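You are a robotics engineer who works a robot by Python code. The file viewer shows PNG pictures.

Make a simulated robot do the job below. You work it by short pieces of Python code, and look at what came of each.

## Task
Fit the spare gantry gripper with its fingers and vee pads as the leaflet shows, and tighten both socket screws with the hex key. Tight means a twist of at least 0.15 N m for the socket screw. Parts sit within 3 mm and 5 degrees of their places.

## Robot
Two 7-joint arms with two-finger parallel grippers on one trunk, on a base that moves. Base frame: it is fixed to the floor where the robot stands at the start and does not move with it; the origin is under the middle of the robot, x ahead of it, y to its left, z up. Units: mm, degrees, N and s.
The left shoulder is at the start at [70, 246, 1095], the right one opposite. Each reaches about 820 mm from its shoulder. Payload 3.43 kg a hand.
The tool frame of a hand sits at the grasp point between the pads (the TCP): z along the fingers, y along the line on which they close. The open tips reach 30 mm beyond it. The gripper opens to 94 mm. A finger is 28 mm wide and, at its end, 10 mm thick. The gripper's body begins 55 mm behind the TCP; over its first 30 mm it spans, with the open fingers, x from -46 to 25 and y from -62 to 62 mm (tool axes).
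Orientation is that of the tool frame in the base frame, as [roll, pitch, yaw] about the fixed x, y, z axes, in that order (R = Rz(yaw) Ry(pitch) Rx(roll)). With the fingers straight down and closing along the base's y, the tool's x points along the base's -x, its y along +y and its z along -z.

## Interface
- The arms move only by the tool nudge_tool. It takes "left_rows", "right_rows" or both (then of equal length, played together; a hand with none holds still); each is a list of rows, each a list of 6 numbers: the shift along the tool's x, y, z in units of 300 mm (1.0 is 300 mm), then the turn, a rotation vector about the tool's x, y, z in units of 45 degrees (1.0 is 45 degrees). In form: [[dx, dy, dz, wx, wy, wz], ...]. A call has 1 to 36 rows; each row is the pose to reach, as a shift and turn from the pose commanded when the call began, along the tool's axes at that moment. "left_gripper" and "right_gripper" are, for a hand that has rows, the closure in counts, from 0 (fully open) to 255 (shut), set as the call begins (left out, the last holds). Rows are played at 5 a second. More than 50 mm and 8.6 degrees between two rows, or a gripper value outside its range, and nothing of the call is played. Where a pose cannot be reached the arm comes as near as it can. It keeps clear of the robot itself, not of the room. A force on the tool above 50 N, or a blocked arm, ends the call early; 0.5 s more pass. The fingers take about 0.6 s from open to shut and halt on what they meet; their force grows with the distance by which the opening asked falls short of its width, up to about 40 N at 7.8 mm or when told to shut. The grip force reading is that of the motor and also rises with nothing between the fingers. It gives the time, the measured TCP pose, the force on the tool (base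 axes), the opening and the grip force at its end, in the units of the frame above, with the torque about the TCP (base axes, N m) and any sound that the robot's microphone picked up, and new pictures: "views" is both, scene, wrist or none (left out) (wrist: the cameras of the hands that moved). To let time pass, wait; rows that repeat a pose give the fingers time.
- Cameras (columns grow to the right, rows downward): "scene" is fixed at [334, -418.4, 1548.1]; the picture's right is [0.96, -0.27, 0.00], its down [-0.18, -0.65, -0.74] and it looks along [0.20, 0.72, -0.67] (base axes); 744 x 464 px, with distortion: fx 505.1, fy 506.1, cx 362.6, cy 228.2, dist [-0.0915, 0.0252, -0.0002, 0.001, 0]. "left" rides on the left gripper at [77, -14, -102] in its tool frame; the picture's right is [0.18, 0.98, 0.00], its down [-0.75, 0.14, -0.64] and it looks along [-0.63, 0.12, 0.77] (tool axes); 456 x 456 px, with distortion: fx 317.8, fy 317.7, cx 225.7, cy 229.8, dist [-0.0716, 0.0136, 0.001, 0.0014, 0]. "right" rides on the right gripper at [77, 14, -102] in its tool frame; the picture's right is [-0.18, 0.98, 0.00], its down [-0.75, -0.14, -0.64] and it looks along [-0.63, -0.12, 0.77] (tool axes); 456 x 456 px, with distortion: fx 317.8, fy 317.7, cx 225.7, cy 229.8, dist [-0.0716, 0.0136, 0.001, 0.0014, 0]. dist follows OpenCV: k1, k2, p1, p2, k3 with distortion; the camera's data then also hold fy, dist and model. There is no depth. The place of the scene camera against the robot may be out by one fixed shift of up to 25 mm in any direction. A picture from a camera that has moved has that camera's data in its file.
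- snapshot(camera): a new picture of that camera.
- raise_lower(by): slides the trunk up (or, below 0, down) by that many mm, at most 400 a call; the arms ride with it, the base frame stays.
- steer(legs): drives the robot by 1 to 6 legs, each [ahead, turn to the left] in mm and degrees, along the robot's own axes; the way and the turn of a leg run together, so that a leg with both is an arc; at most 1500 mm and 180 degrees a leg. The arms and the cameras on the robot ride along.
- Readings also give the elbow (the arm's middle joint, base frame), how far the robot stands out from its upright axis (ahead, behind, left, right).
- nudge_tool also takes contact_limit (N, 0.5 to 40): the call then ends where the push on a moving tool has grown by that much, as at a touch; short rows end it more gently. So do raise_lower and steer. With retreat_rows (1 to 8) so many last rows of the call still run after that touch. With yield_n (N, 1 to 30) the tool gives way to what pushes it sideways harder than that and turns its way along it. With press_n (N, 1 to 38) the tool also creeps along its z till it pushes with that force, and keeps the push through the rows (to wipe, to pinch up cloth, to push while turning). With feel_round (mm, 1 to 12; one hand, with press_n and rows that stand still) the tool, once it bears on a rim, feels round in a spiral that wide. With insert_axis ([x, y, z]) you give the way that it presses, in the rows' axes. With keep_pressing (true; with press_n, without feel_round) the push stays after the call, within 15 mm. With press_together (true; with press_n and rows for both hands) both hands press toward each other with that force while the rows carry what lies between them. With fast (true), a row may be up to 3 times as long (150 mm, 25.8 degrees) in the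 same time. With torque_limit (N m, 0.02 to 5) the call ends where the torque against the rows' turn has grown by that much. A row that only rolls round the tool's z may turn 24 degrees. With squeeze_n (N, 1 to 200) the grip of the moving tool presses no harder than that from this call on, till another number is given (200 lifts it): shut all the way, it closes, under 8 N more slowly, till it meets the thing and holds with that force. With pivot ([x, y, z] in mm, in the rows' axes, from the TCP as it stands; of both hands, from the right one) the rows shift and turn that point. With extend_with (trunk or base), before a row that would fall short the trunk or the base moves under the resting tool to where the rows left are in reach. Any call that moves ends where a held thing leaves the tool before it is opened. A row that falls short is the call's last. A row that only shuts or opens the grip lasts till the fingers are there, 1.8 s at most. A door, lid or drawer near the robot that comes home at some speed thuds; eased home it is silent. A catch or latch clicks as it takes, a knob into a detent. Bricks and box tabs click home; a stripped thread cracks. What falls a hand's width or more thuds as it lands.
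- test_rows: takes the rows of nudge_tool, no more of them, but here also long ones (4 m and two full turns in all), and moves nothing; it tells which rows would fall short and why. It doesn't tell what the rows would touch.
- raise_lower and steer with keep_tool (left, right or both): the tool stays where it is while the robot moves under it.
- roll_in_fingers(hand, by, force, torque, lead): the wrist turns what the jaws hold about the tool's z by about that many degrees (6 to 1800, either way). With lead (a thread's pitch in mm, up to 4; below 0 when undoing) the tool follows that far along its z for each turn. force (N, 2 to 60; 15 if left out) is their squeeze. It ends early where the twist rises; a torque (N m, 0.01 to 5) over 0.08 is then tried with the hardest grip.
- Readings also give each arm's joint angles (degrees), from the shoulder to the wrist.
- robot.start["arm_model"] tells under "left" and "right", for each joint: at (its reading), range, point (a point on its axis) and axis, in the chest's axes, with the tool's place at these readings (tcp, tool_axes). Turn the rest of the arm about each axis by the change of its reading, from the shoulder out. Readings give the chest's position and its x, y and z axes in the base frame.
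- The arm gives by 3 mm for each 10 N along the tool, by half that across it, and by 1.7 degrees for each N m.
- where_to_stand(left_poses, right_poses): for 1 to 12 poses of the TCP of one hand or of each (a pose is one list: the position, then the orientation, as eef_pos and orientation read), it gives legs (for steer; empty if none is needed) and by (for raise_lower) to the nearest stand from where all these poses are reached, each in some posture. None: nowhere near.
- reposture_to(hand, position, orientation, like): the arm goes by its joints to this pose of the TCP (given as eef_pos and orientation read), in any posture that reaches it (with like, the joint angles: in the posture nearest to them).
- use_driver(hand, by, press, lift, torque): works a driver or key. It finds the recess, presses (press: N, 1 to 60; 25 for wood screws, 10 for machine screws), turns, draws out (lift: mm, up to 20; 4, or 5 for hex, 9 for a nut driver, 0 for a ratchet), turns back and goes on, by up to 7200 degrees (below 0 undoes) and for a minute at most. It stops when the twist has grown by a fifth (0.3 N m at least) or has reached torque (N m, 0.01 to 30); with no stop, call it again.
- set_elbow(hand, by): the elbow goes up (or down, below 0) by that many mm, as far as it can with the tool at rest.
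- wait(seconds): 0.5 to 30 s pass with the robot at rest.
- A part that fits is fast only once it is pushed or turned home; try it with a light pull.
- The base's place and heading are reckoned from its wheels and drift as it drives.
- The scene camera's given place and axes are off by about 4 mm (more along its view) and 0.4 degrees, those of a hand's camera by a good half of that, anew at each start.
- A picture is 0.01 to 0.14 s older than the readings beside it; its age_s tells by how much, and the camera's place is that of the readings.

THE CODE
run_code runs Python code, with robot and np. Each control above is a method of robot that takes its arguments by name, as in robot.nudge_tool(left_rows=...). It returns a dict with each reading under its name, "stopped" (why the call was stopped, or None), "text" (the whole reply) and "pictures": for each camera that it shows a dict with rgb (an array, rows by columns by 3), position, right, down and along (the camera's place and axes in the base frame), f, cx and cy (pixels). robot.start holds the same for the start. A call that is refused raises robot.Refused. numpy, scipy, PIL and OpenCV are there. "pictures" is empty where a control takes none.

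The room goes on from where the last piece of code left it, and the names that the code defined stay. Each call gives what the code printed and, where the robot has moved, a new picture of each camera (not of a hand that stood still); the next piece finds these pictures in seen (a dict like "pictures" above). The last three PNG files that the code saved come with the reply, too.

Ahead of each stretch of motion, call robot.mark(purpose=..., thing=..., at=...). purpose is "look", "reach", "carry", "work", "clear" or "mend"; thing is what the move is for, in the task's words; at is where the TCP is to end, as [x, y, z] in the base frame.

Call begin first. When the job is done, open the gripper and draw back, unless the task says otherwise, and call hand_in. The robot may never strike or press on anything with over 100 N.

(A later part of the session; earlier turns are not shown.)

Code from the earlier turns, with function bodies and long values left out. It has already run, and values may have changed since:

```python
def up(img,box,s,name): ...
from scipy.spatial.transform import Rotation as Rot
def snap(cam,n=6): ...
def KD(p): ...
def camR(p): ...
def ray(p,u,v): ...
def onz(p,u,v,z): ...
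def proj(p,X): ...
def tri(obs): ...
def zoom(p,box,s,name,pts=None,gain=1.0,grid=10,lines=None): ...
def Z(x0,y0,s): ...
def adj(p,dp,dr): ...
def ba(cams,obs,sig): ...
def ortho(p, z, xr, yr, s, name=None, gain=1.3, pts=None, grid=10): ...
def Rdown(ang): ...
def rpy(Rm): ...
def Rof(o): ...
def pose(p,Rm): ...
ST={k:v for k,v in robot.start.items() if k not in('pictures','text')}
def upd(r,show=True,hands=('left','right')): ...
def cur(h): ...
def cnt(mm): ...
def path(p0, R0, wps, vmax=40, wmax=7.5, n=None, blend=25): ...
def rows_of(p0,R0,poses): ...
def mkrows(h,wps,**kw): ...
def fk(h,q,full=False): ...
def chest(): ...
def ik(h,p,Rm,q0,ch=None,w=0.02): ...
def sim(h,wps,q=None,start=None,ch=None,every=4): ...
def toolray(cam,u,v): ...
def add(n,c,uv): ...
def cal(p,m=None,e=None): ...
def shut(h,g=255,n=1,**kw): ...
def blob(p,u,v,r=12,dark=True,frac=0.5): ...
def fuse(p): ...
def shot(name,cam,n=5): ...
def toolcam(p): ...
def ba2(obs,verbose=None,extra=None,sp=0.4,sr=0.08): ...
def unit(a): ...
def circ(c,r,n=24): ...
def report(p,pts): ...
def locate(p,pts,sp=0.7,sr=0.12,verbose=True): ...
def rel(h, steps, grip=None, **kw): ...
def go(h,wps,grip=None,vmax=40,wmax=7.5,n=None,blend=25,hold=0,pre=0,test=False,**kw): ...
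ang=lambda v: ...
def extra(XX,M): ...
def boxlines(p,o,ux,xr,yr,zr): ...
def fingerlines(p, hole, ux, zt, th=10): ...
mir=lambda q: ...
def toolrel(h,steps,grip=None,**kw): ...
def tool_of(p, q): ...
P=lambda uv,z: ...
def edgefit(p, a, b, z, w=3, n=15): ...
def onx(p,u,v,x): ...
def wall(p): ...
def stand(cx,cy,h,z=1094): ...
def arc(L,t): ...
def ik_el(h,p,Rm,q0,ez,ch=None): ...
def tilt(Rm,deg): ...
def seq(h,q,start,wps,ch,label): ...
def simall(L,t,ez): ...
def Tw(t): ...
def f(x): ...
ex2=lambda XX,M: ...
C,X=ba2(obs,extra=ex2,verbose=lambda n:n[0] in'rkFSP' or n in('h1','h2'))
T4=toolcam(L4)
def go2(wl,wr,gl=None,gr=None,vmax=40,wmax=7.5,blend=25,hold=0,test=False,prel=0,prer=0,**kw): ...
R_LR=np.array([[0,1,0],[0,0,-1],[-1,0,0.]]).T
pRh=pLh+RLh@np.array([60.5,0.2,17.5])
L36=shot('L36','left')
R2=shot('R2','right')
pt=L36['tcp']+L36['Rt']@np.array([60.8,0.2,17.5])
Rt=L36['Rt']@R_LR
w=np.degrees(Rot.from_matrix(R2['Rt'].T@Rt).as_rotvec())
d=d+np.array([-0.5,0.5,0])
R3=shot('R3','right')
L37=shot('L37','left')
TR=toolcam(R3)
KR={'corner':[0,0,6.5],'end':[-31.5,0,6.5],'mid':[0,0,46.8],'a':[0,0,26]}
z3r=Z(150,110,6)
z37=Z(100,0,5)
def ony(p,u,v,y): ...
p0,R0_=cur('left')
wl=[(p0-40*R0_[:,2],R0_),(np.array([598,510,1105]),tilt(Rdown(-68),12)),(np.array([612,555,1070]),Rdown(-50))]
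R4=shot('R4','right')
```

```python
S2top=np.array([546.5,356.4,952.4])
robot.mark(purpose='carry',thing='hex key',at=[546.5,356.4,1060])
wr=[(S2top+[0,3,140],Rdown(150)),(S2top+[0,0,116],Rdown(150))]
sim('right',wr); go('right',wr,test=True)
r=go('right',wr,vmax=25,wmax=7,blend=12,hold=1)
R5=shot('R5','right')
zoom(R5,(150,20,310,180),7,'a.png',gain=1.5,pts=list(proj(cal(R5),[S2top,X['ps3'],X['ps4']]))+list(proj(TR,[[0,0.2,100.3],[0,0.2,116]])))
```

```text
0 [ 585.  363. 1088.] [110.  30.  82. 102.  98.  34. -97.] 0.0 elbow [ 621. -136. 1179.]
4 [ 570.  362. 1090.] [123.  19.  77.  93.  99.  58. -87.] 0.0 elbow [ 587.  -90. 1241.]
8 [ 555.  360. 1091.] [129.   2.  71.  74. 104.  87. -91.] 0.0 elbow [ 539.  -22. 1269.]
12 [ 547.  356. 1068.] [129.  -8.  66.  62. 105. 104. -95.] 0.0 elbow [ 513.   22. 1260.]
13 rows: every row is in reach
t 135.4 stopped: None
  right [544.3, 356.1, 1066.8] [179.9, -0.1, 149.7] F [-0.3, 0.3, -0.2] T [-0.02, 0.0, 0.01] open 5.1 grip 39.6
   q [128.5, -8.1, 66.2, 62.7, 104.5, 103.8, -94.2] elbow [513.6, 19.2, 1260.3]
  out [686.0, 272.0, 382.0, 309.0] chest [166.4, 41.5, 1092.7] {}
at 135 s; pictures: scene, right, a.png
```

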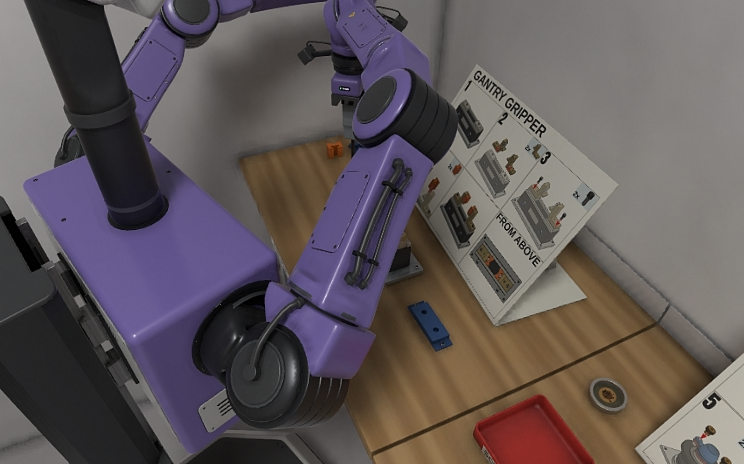

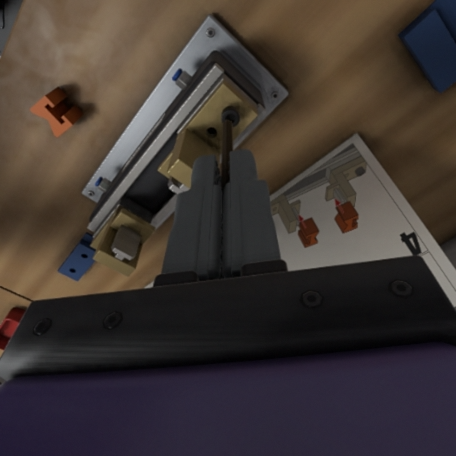

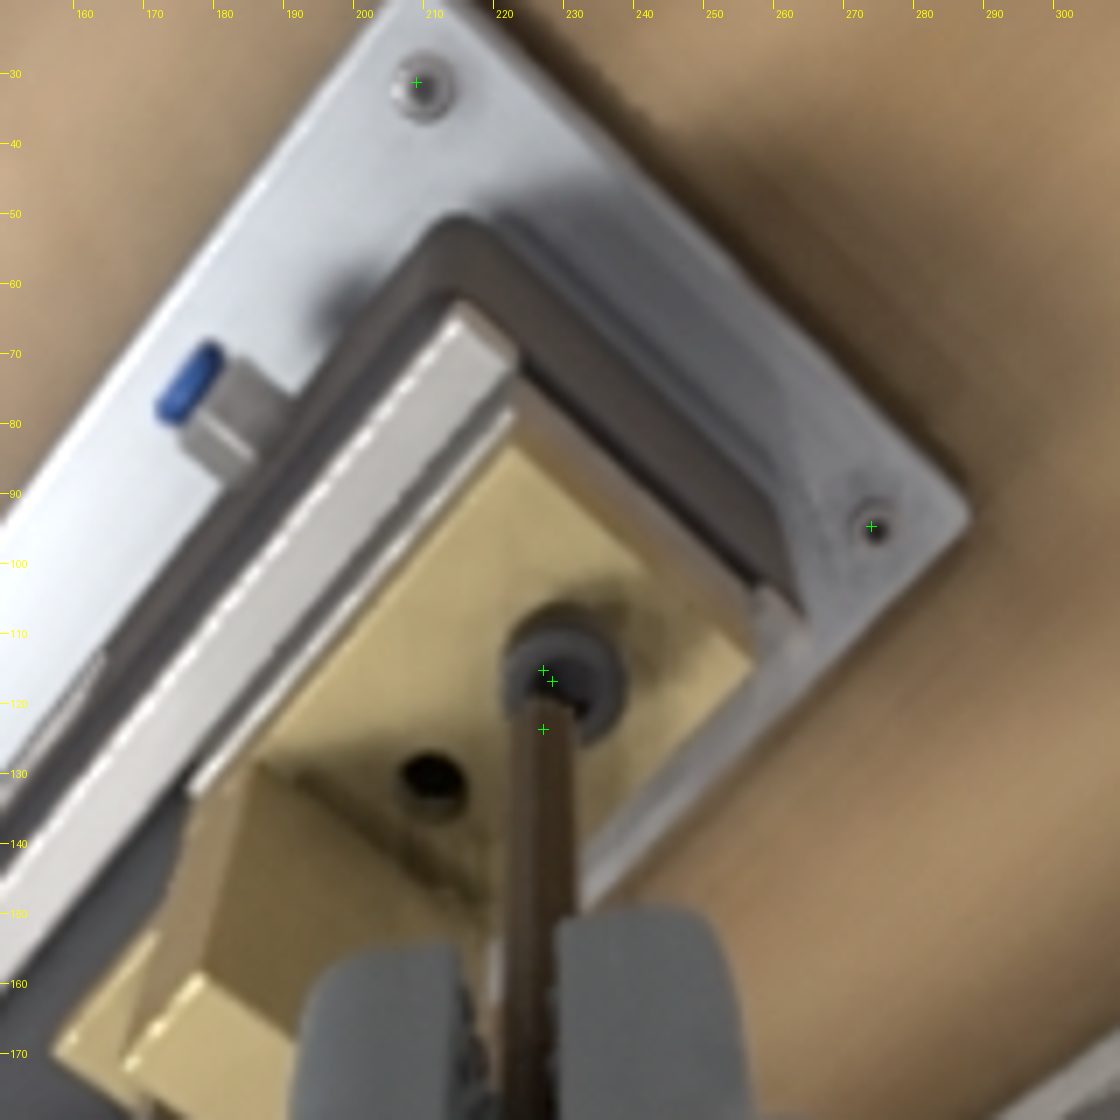

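```python
z5r=Z(150,20,7)
q=locate(R5,[(X['ps3'],z5r(424,90)),(X['ps4'],z5r(876,529))],sp=0.8)
hz=q['tcp'][2]-S2top[2]
s=onz(TR,*z5r(567,686),hz); ktR=onz(TR,227.0,123.6,100.3); print(s,ktR)
d=s-ktR
r=toolrel('right',[[d[0]*k,d[1]*k,(d[2]-6.5)*k] for k in(.45,.85,1,1)])
R6=shot('R6','right')
zoom(R6,(190,80,270,160),13,'a.png',gain=1.6,pts=list(proj(TR,[ktR,[ktR[0],ktR[1],R6['tcp'][2]-S2top[2]]])))
```

```text
err [-0.67 -0.04  0.39 -0.01  0.06 -0.04] res [[-0.1, -0.2], [0.1, 0.2]] tcp [ 544.55  355.67 1067.56] [179.98  -0.16 149.7 ]
[ -1.71465243   2.28397914 115.15663526] [  0.094983     0.12460816 100.3       ]
t 136.3 stopped: None
  right [547.4, 357.6, 1060.7] [180.0, -0.1, 149.7] F [1.2, -0.4, -0.6] T [0.01, 0.0, -0.01] open 5.1 grip 40.3
   q [127.6, -8.2, 65.8, 62.5, 104.3, 103.0, -94.0] elbow [516.3, 23.8, 1253.6]
  out [686.0, 272.0, 382.0, 309.0] chest [166.6, 41.5, 1092.7] {}
at 136 s; pictures: scene, right, a.png
```

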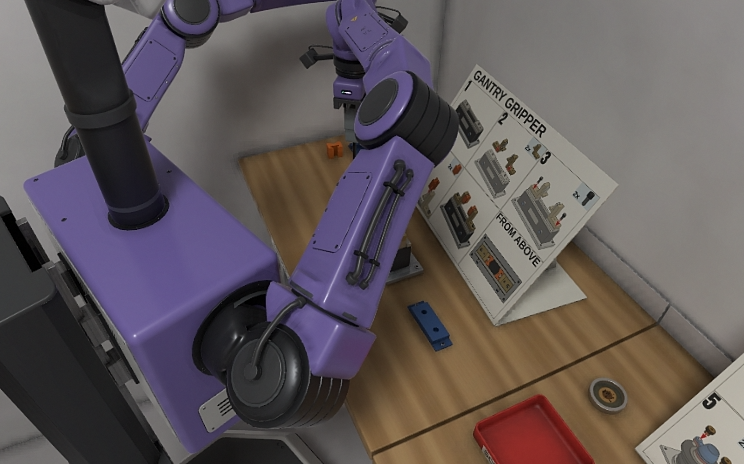

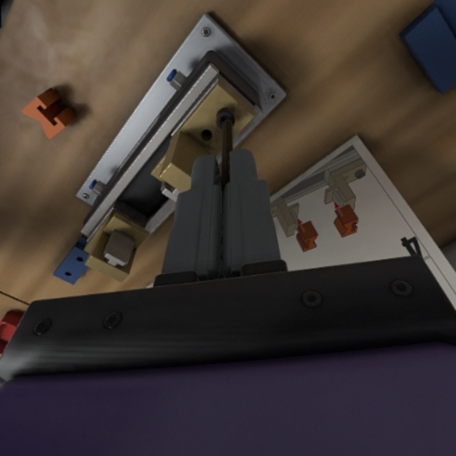

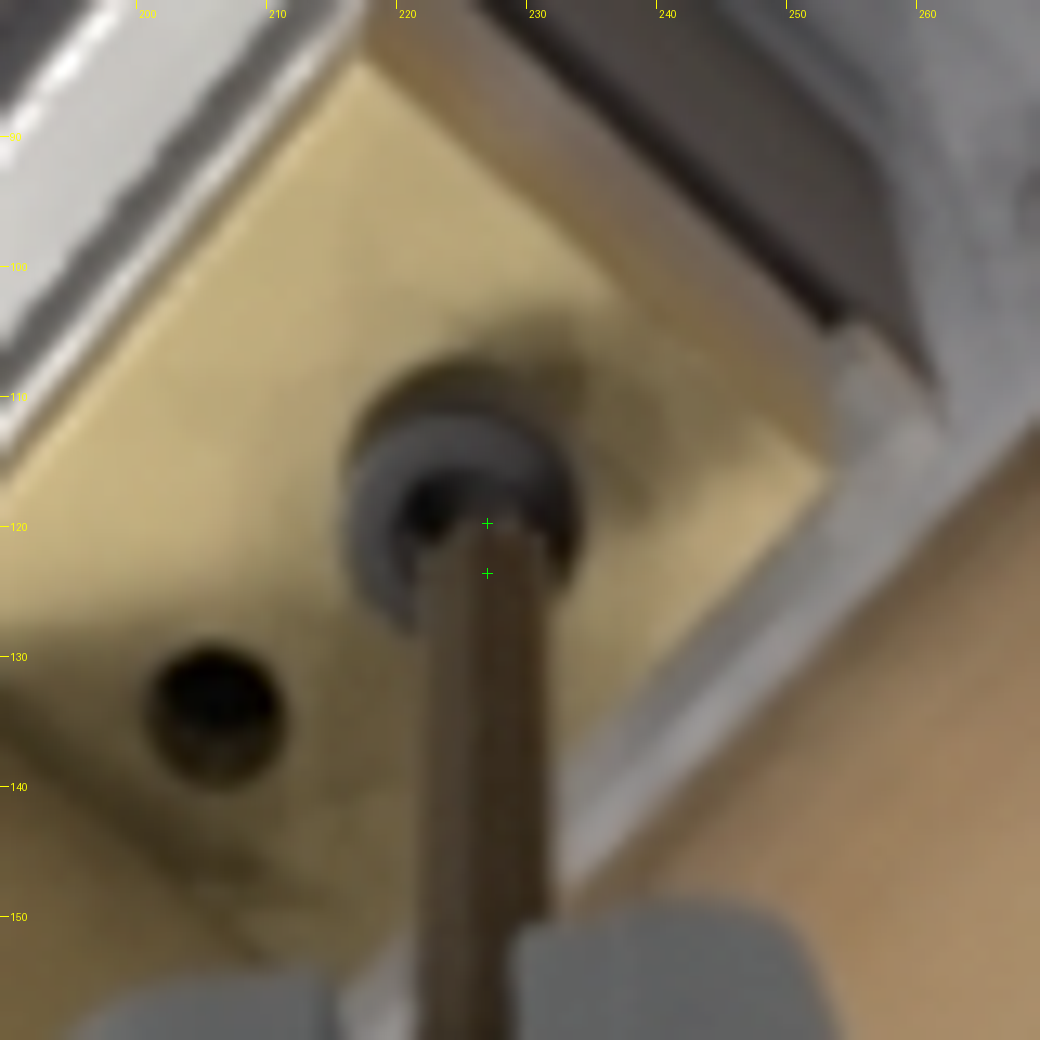

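```python
robot.mark(purpose='work',thing='second socket screw',at=[546.5,356.4,1044])
r=toolrel('right',[[-0.1,-0.9,1.5],[-0.1,-0.9,2]])
r=robot.use_driver(hand='right',by=2000,press=10,lift=5,torque=0.3); upd(r,hands=('right',)); print(r['text'][-700:])
R7=shot('R7','right')
zoom(R7,(150,40,310,200),7,'a.png',gain=1.6,pts=list(proj(TR,[ktR])))
```

```text
t 137.0 stopped: None
  right [548.8, 356.8, 1058.2] [179.9, -0.2, 149.7] F [-0.4, 0.4, -0.6] T [-0.03, 0.01, 0.03] open 5.1 grip 39.9
   q [127.4, -7.9, 65.9, 63.1, 104.2, 102.5, -93.5] elbow [519.1, 19.8, 1256.2]
  out [686.0, 272.0, 382.0, 309.0] chest [166.6, 41.4, 1092.7] {}
t 195.1 stopped: None
  right [546.8, 358.7, 1053.0] [-179.9, -1.2, -80.4] F [-0.7, -0.7, 0.3] T [0.0, -0.03, -0.01] open 5.1 grip 40.3
   q [127.2, -9.6, 65.2, 61.4, 103.8, 104.3, 135.7] elbow [514.2, 28.1, 1249.0]
  out [687.0, 272.0, 381.0, 309.0] chest [166.6, 40.6, 1091.5] {}
opening: 25.7
left_grip_force: 0.0
left_joint angles: [129.9, 15.5, 31.9, 51.1, 112.9, 105.9, -98.2]
left_elbow: [293.0, 456.1, 1251.6]
right_eef_pos: [546.8, 358.7, 1053.0]
right_orientation: [-179.9, -1.2, -80.4]
right_wrist_force: [-0.7, -0.7, 0.3]
right_torque: [0.0, -0.03, -0.01]
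right_opening: 5.1
right_grip_force: 40.3
right_joint angles: [127.2, -9.6, 65.2, 61.4, 103.8, 104.3, 135.7]
right_elbow: [514.2, 28.1, 1249.0]
trunk travel left (down, up): [-671.0, 169.0]
robot x, y, heading: [162.8, 41.4, 27.5]
stands out: [687.0, 272.0, 381.0, 309.0]
chest position: [166.6, 40.6, 1091.5]
chest axes: [[0.8862, 0.4634, -0.0002], [-0.4634, 0.8862, -0.0002], [0.0001, 0.0003, 1.0]]
turned: 160.0
at 195 s; pictures: scene, right, a.png
```

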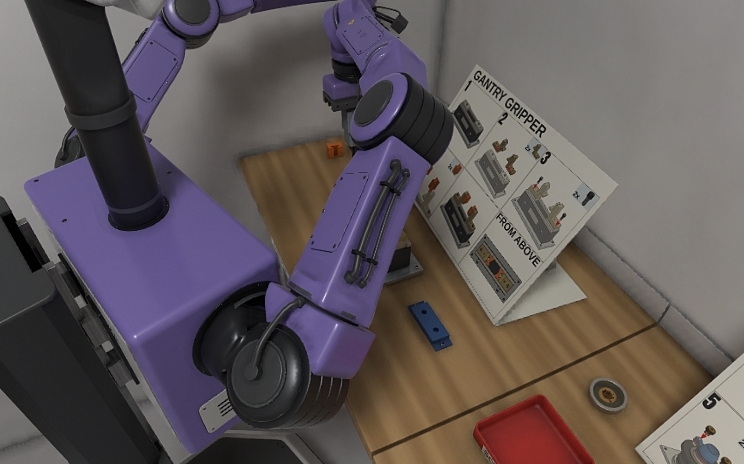

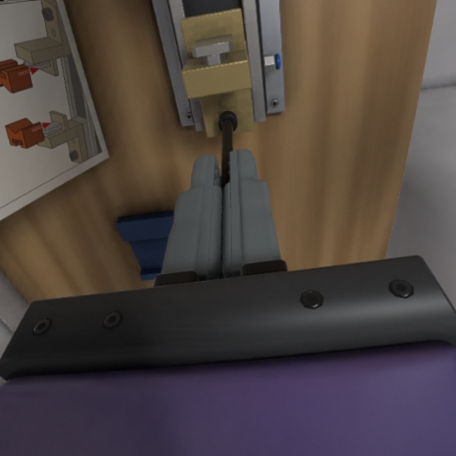

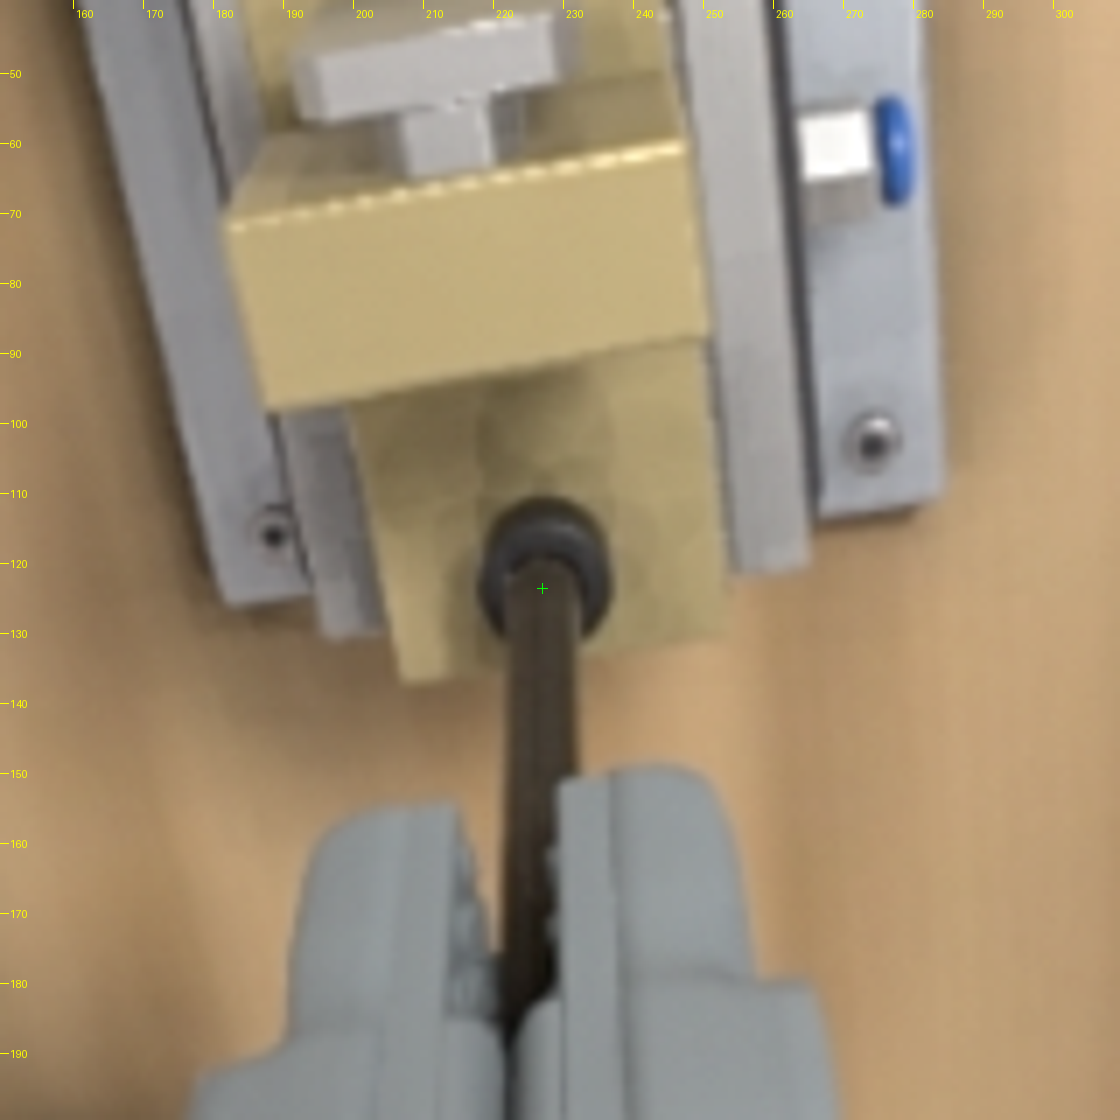

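```python
KT=np.array([0,0,100.3])
def heading(Rm): return ang(Rm[:,0])
def windback(total,lift=2.0,upright=True,shift=(0,0,0),step=20):
    p0,R0_=cur('right'); tip=p0+R0_@KT+np.array(shift)
    R1_=Rdown(heading(R0_)) if upright else R0_
    p1=tip+[0,0,lift]-R1_@KT
    poses=[(p1,R1_)]*2
    n=int(np.ceil(total/step))+2; w=np.ones(n); w[0]=.4;w[1]=.8;w[-2]=.6;w[-1]=.25
    for a in np.cumsum(w)/w.sum()*total: poses.append((p1,R1_@Rot.from_euler('z',-a,degrees=True).as_matrix()))
    return upd(robot.nudge_tool(right_rows=rows_of(p0,R0_,poses+[poses[-1]])),hands=('right',))
print('tip',R7['tcp']+R7['Rt']@KT)
r=windback(302)
R8=shot('R8','right'); print('tip',R8['tcp']+R8['Rt']@KT)
def tipview(p,name,ztop):
    hz=p['tcp'][2]-ztop
    return zoom(p,(202,98,252,148),20,name,gain=1.7,grid=5,pts=list(proj(TR,[ktR]+circ([ktR[0],ktR[1],hz],6.5,12))))
tipview(R8,'a.png',951.9)
```

```text
tip [546.6764623  356.57300645 952.43020101]
t 199.5 stopped: None
  right [546.7, 356.7, 1056.6] [-179.8, -0.1, -138.3] F [0.6, 0.2, -0.4] T [-0.02, -0.02, -0.01] open 5.1 grip 40.3
   q [122.0, -6.4, 73.8, 62.6, 92.3, 108.5, -164.9] elbow [532.1, 21.1, 1231.4]
  out [687.0, 272.0, 381.0, 309.0] chest [167.0, 42.2, 1089.2] {}
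tip [547.11994259 356.59059514 955.86109868]
at 200 s; pictures: scene, right, a.png
```

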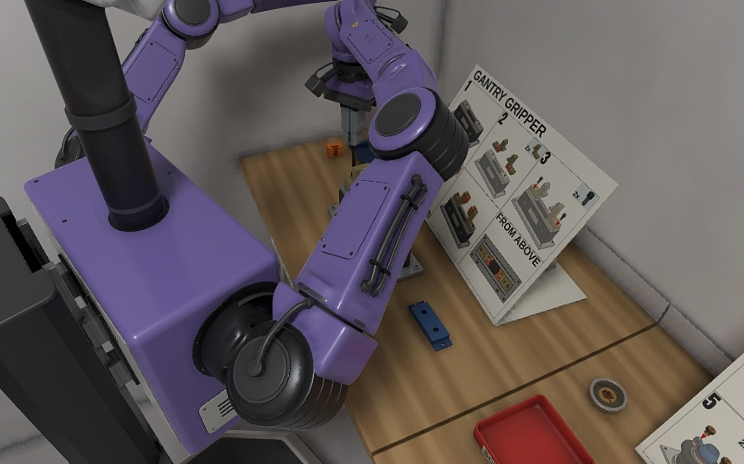

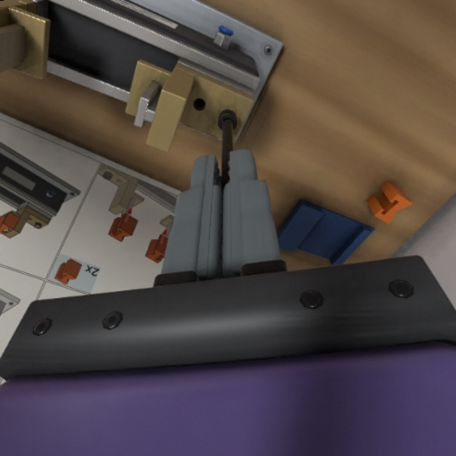

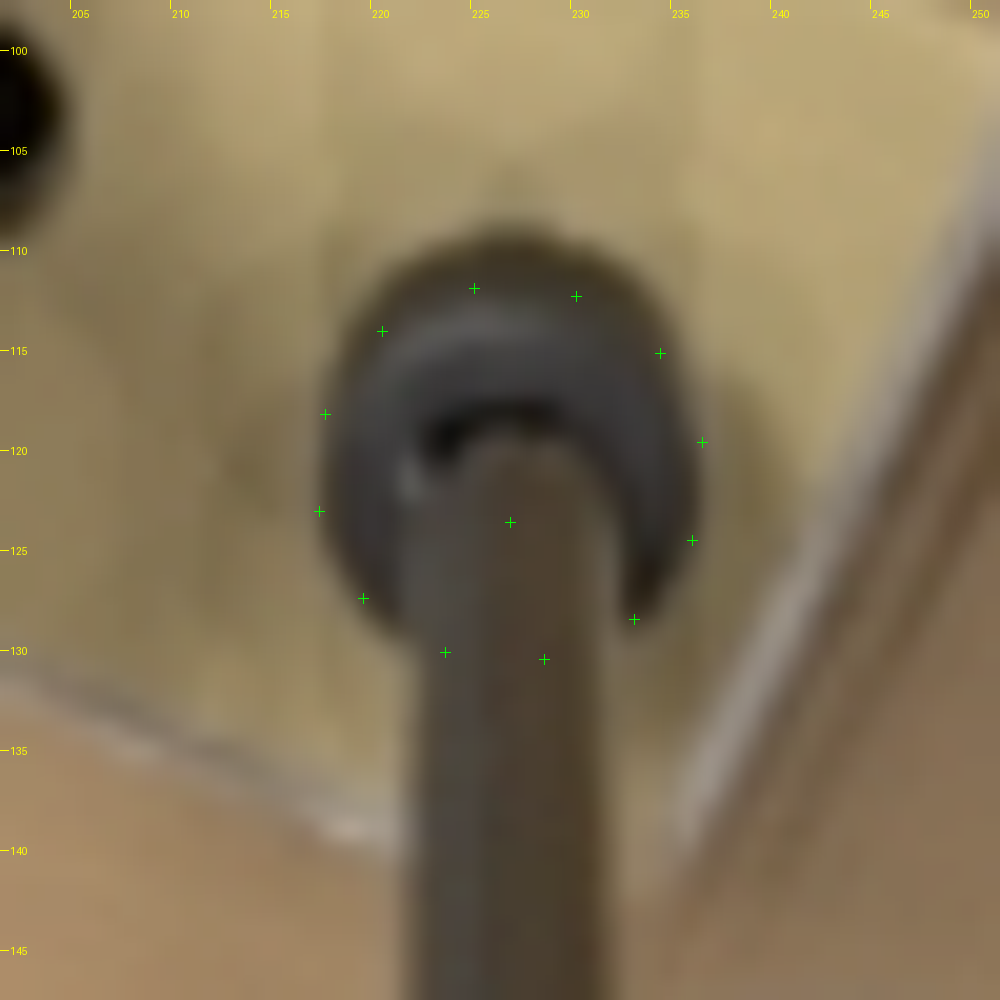

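```python
r=toolrel('right',[[-0.2,0,z] for z in(2,4,6,8,10,12)],contact_limit=5)
R9=shot('R9','right'); print('tip',R9['tcp']+R9['Rt']@KT); tipview(R9,'a.png',951.9)
```

```text
t 201.5 stopped: stopped in row 6 (right hand): the force on the tool changed by as much as was asked; the commanded pose now lies on the row's line, as far along as the tool got
  right [545.7, 357.5, 1048.1] [-179.8, -0.2, -138.4] F [1.5, 0.2, 0.7] T [-0.02, -0.04, 0.02] open 5.1 grip 39.3
   q [121.2, -6.1, 73.8, 63.6, 92.1, 107.3, -163.7] elbow [535.4, 22.9, 1231.3]
  out [687.0, 272.0, 381.0, 309.0] chest [167.0, 41.9, 1089.2] {}
tip [546.32616194 356.98949183 947.21232372]
at 201 s; pictures: scene, right, a.png
```

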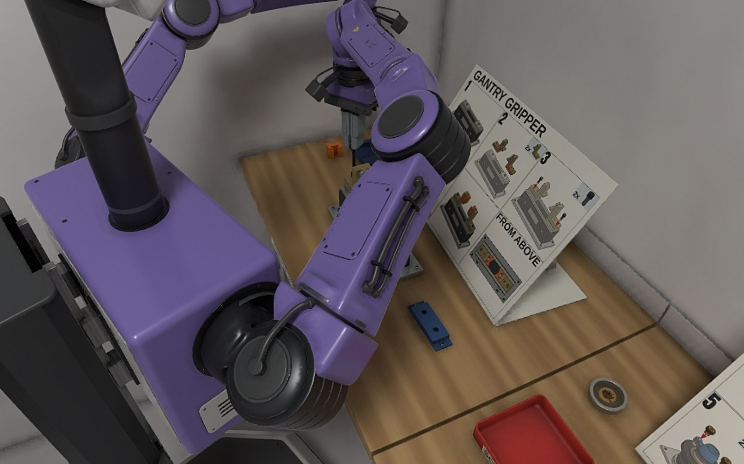

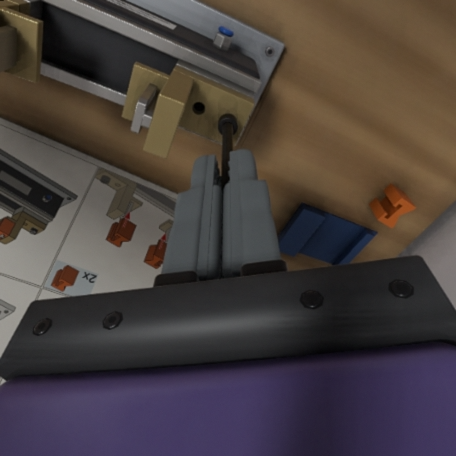

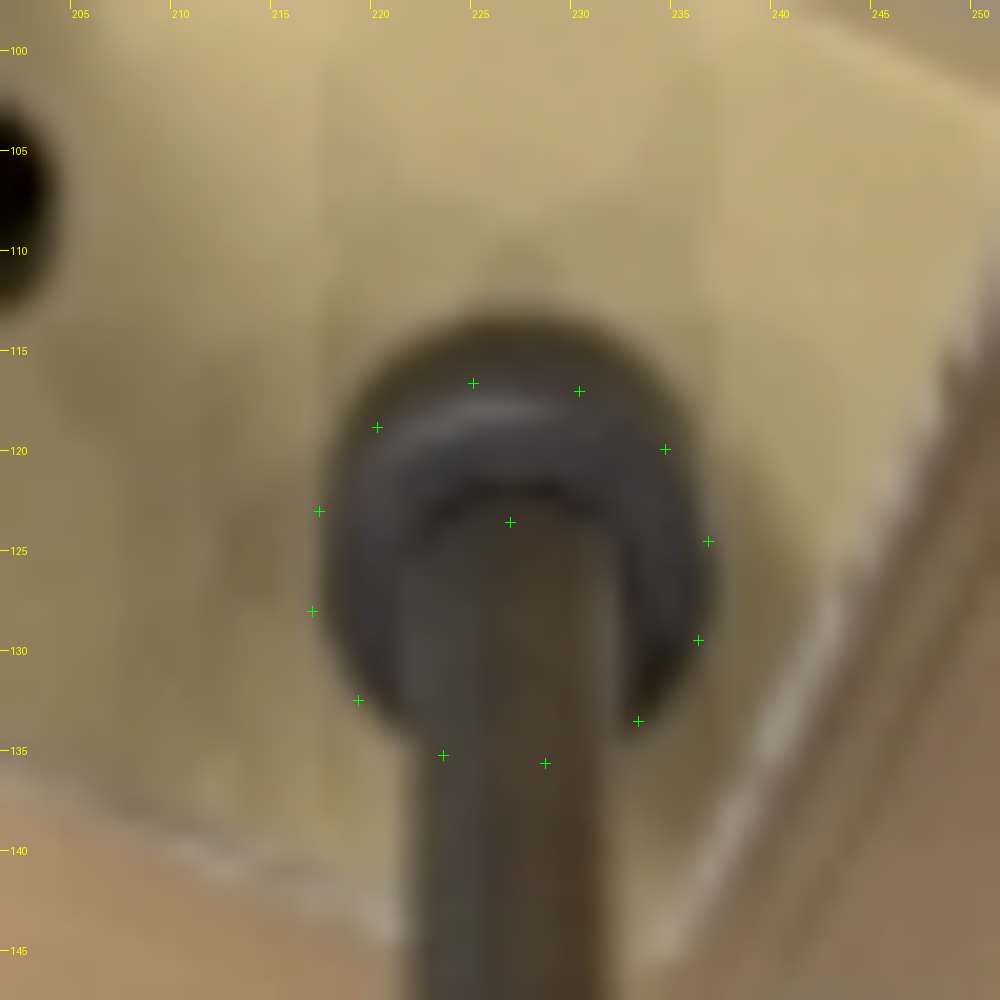

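```python
def stroke(total,step=15,limit=0.12,press=5):
    n=int(np.ceil(total/step))+2; w=np.ones(n); w[0]=.4;w[1]=.8;w[-2]=.6;w[-1]=.25
    rows=[[0,0,0,0,0,float(a/45)] for a in np.cumsum(w)/w.sum()*total]
    q0=ST['right_joint angles'][6]; h0=heading(cur('right')[1])
    r=upd(robot.nudge_tool(right_rows=rows,press_n=press,torque_limit=limit),hands=('right',))
    dq=ST['right_joint angles'][6]-q0; t=(h0-heading(cur('right')[1])-dq+180)%360-180+dq
    p,Rm=cur('right'); print('turned',round(t,1),'tip',(p+Rm@KT).round(1)); return t,r
t,r=stroke(300); TURN2=254+160+t
R10=shot('R10','right'); zoom(R10,(150,40,310,200),7,'a.png',gain=1.6,pts=list(proj(TR,[ktR])))
```

```text
t 206.4 stopped: None
  right [546.4, 356.3, 1047.4] [-179.9, 0.1, -78.3] F [0.9, 0.7, 5.6] T [0.05, -0.03, 0.02] open 5.1 grip 40.1
   q [120.6, -5.5, 74.5, 64.2, 91.2, 107.0, 136.7] elbow [537.6, 19.2, 1226.9]
  out [686.0, 272.0, 381.0, 309.0] chest [166.8, 41.7, 1089.2] {}
turned 299.9 tip [546.5 356.5 947.1]
at 206 s; pictures: scene, right, a.png
```

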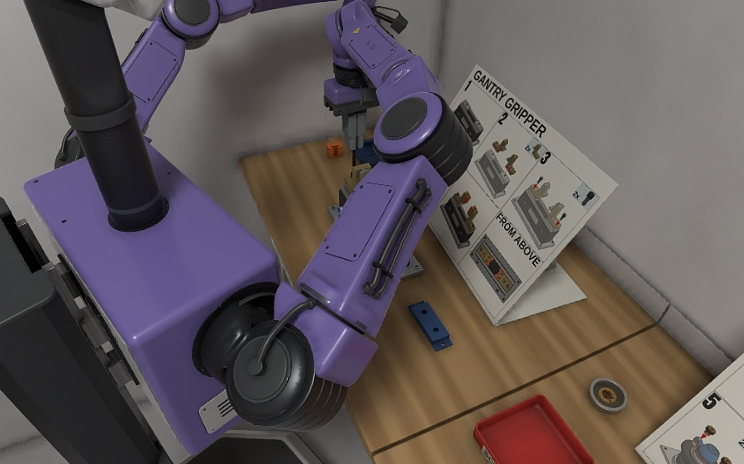

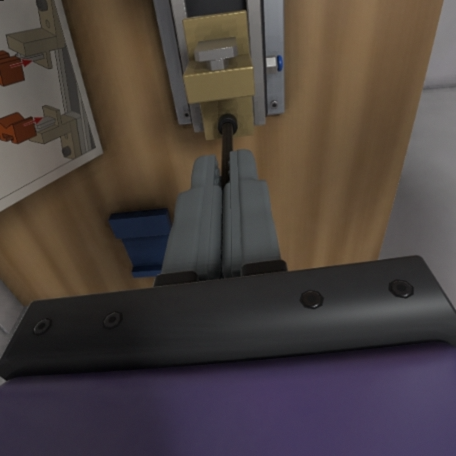

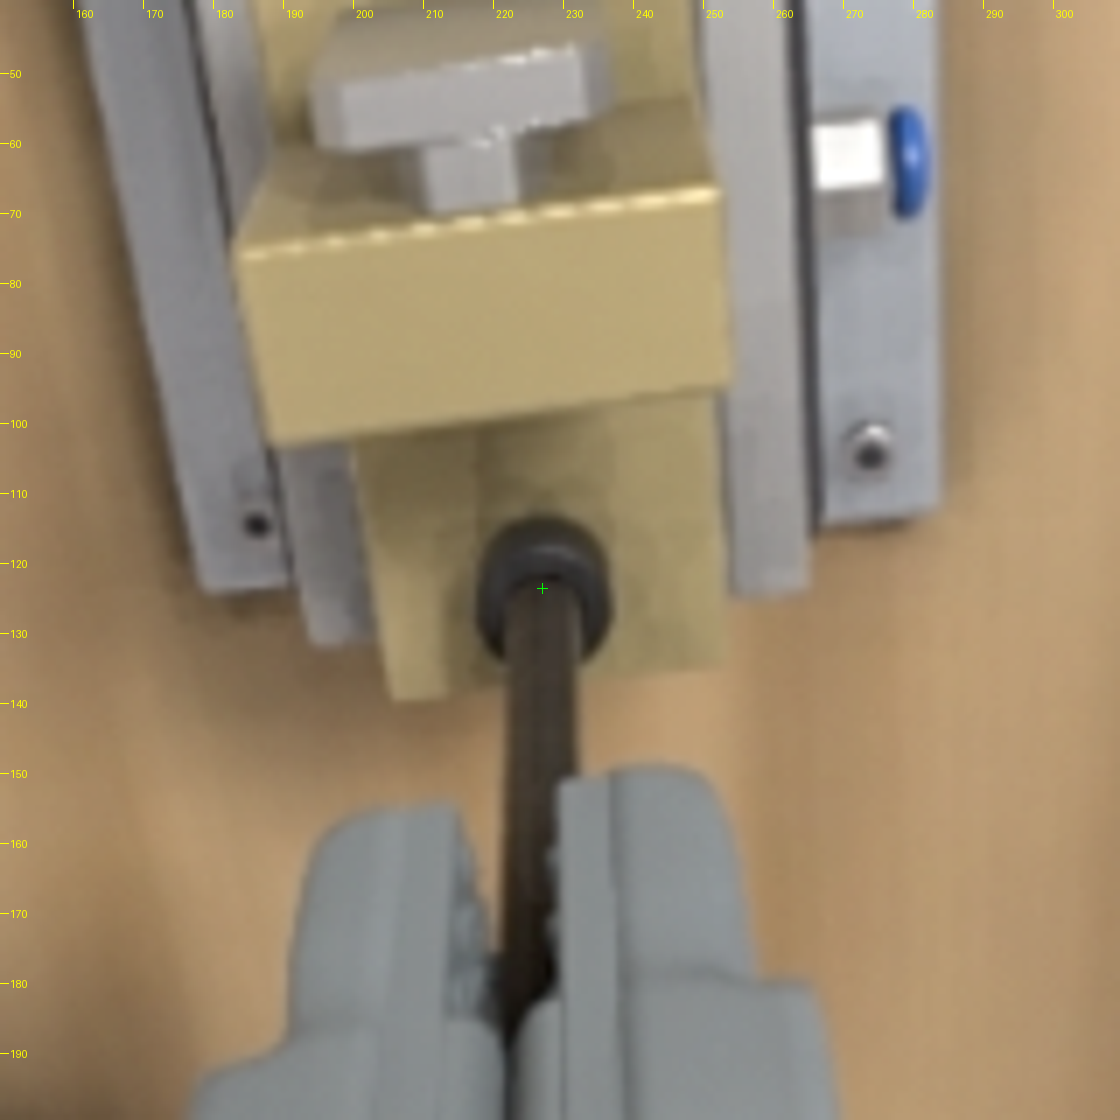

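```python
def tipz(): p,Rm=cur('right'); return (p+Rm@KT)[2]
def regrip(back=302):
    z0=tipz(); windback(back,lift=10,upright=False); up_=tipz()-z0
    assert up_>5.2,('not drawn out',up_)
    r=toolrel('right',[[0,0,z] for z in np.arange(2,up_+5.1,2.2)],contact_limit=5)
    print('lifted',round(up_,1),'depth against before',round(tipz()-z0,1)); return tipz()-z0
dz=regrip()
if dz<1.8:
    t,r=stroke(300); TURN2+=t
print(TURN2)
R11=shot('R11','right'); zoom(R11,(150,40,310,200),7,'a.png',gain=1.6,pts=list(proj(TR,[ktR])))
```

```text
t 211.2 stopped: None
  right [547.3, 355.9, 1054.7] [179.9, -0.2, -136.3] F [0.2, -0.1, 0.3] T [0.0, -0.01, -0.02] open 5.1 grip 40.0
   q [120.2, -5.6, 76.1, 63.0, 89.1, 109.7, -166.7] elbow [538.8, 20.4, 1226.5]
  out [687.0, 272.0, 381.0, 309.0] chest [167.1, 42.1, 1089.2] {}
t 213.1 stopped: stopped in row 5 (right hand): the force on the tool changed by as much as was asked; the commanded pose now lies on the row's line, as far along as the tool got
  right [547.2, 356.4, 1046.5] [-180.0, -0.1, -136.4] F [-0.3, 0.8, -0.9] T [0.04, -0.01, 0.01] open 5.1 grip 40.4
   q [119.4, -5.4, 76.0, 63.8, 88.8, 108.7, -165.7] elbow [539.2, 22.1, 1224.1]
  out [687.0, 272.0, 381.0, 309.0] chest [167.0, 42.0, 1089.2] {}
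lifted 7.3 depth against before -0.9
t 218.0 stopped: None
  right [546.1, 355.1, 1045.7] [179.9, 0.1, -76.0] F [1.6, -0.4, 5.2] T [-0.04, -0.09, 0.0] open 5.1 grip 39.7
   q [115.8, -4.5, 81.1, 64.3, 81.2, 112.0, 134.2] elbow [551.2, 19.0, 1211.4]
  out [686.0, 272.0, 380.0, 309.0] chest [167.2, 40.2, 1090.3] {}
turned 299.6 tip [545.9 355.2 945.4]
1013.5
at 218 s; pictures: scene, a.png
```

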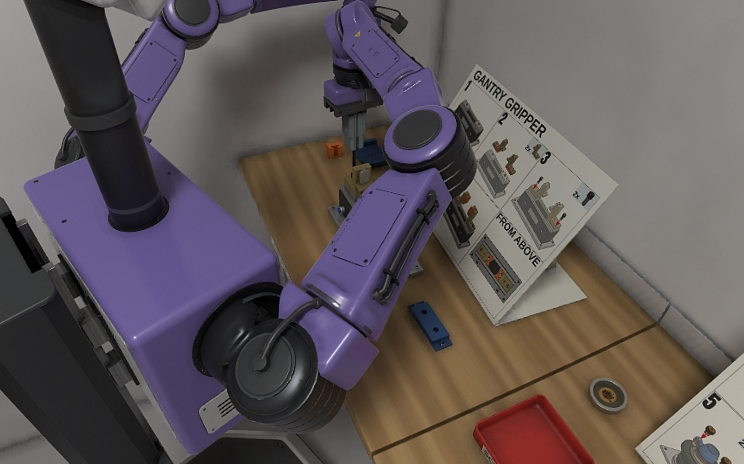

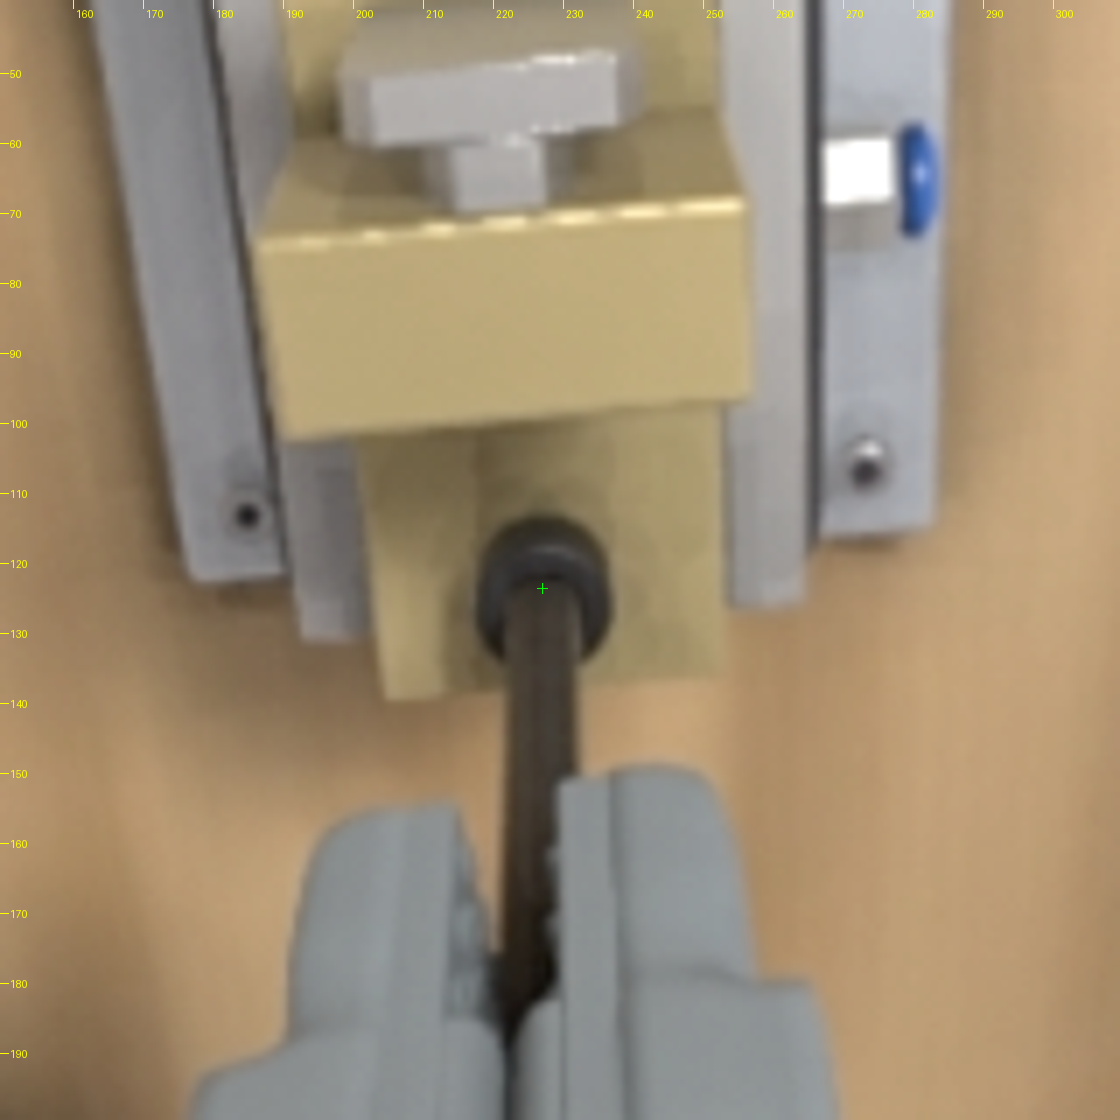

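```python
dz=regrip(301)
if dz<1.8:
    t,r=stroke(312,step=13,limit=0.1); TURN2+=t
print(TURN2)
R12=shot('R12','right'); zoom(R12,(150,40,310,200),7,'a.png',gain=1.6,pts=list(proj(TR,[ktR])))
```

```text
t 222.6 stopped: None
  right [546.4, 356.3, 1053.4] [-179.9, -0.1, -135.1] F [0.6, -0.9, -0.2] T [-0.01, 0.0, 0.02] open 5.1 grip 40.1
   q [119.4, -5.5, 77.3, 63.1, 87.2, 110.5, -167.5] elbow [540.2, 21.3, 1225.4]
  out [687.0, 272.0, 381.0, 309.0] chest [166.7, 40.9, 1090.7] {}
t 224.1 stopped: stopped in row 5 (right hand): the force on the tool changed by as much as was asked; the commanded pose now lies on the row's line, as far along as the tool got
  right [544.4, 355.4, 1051.0] [-179.8, -0.1, -135.2] F [-0.1, 0.5, 0.7] T [0.04, -0.03, 0.02] open 5.1 grip 40.4
   q [119.1, -5.5, 77.3, 63.6, 87.1, 110.0, -166.9] elbow [537.1, 24.0, 1222.1]
  out [687.0, 272.0, 381.0, 309.0] chest [166.6, 40.8, 1090.6] {}
lifted 7.7 depth against before 5.3
1013.5
at 224 s; pictures: scene, right, a.png
```

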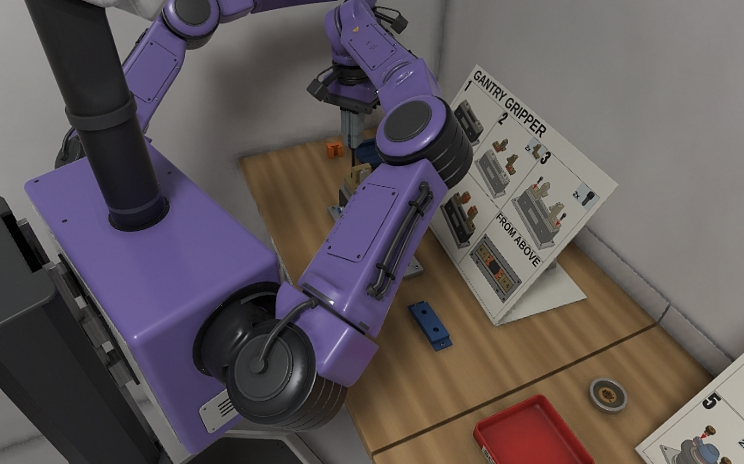

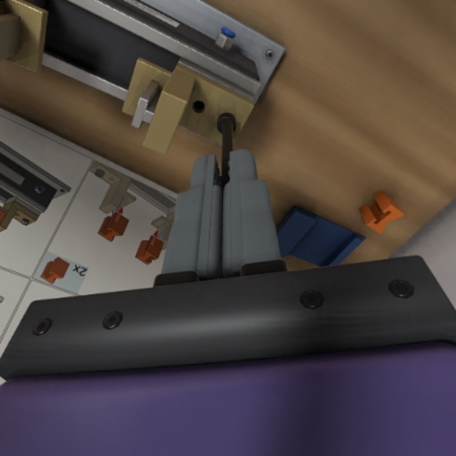

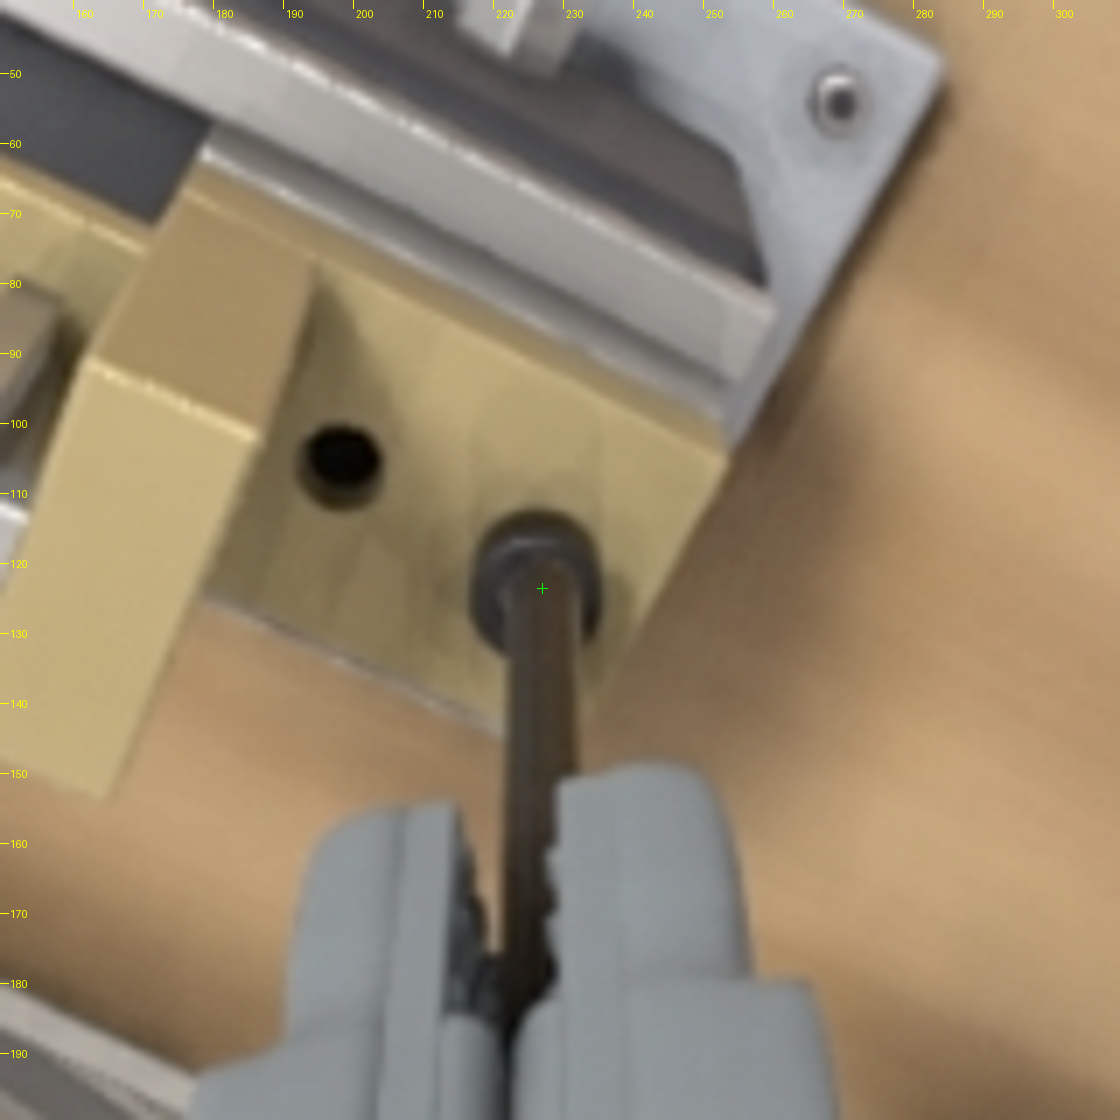

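```python
tipview(R12,'a.png',950.3)
r=toolrel('right',[[0,-0.4,0],[0,-0.8,0],[0,-1.0,0]]+[[0,-1.0,0]]*5,press_n=3)
print('tip',tipz())
R13=shot('R13','right'); tipview(R13,'b.png',950.3)
```

```text
t 225.8 stopped: None
  right [546.7, 355.5, 1049.5] [179.9, -0.1, -135.2] F [-0.7, 0.6, 3.3] T [0.06, 0.06, -0.01] open 5.1 grip 39.9
   q [119.0, -5.0, 77.4, 64.0, 87.1, 109.7, -166.8] elbow [541.6, 19.8, 1221.4]
  out [686.0, 272.0, 381.0, 309.0] chest [166.4, 40.9, 1090.7] {}
tip 949.2003055309618
at 226 s; pictures: scene, a.png, b.png
```

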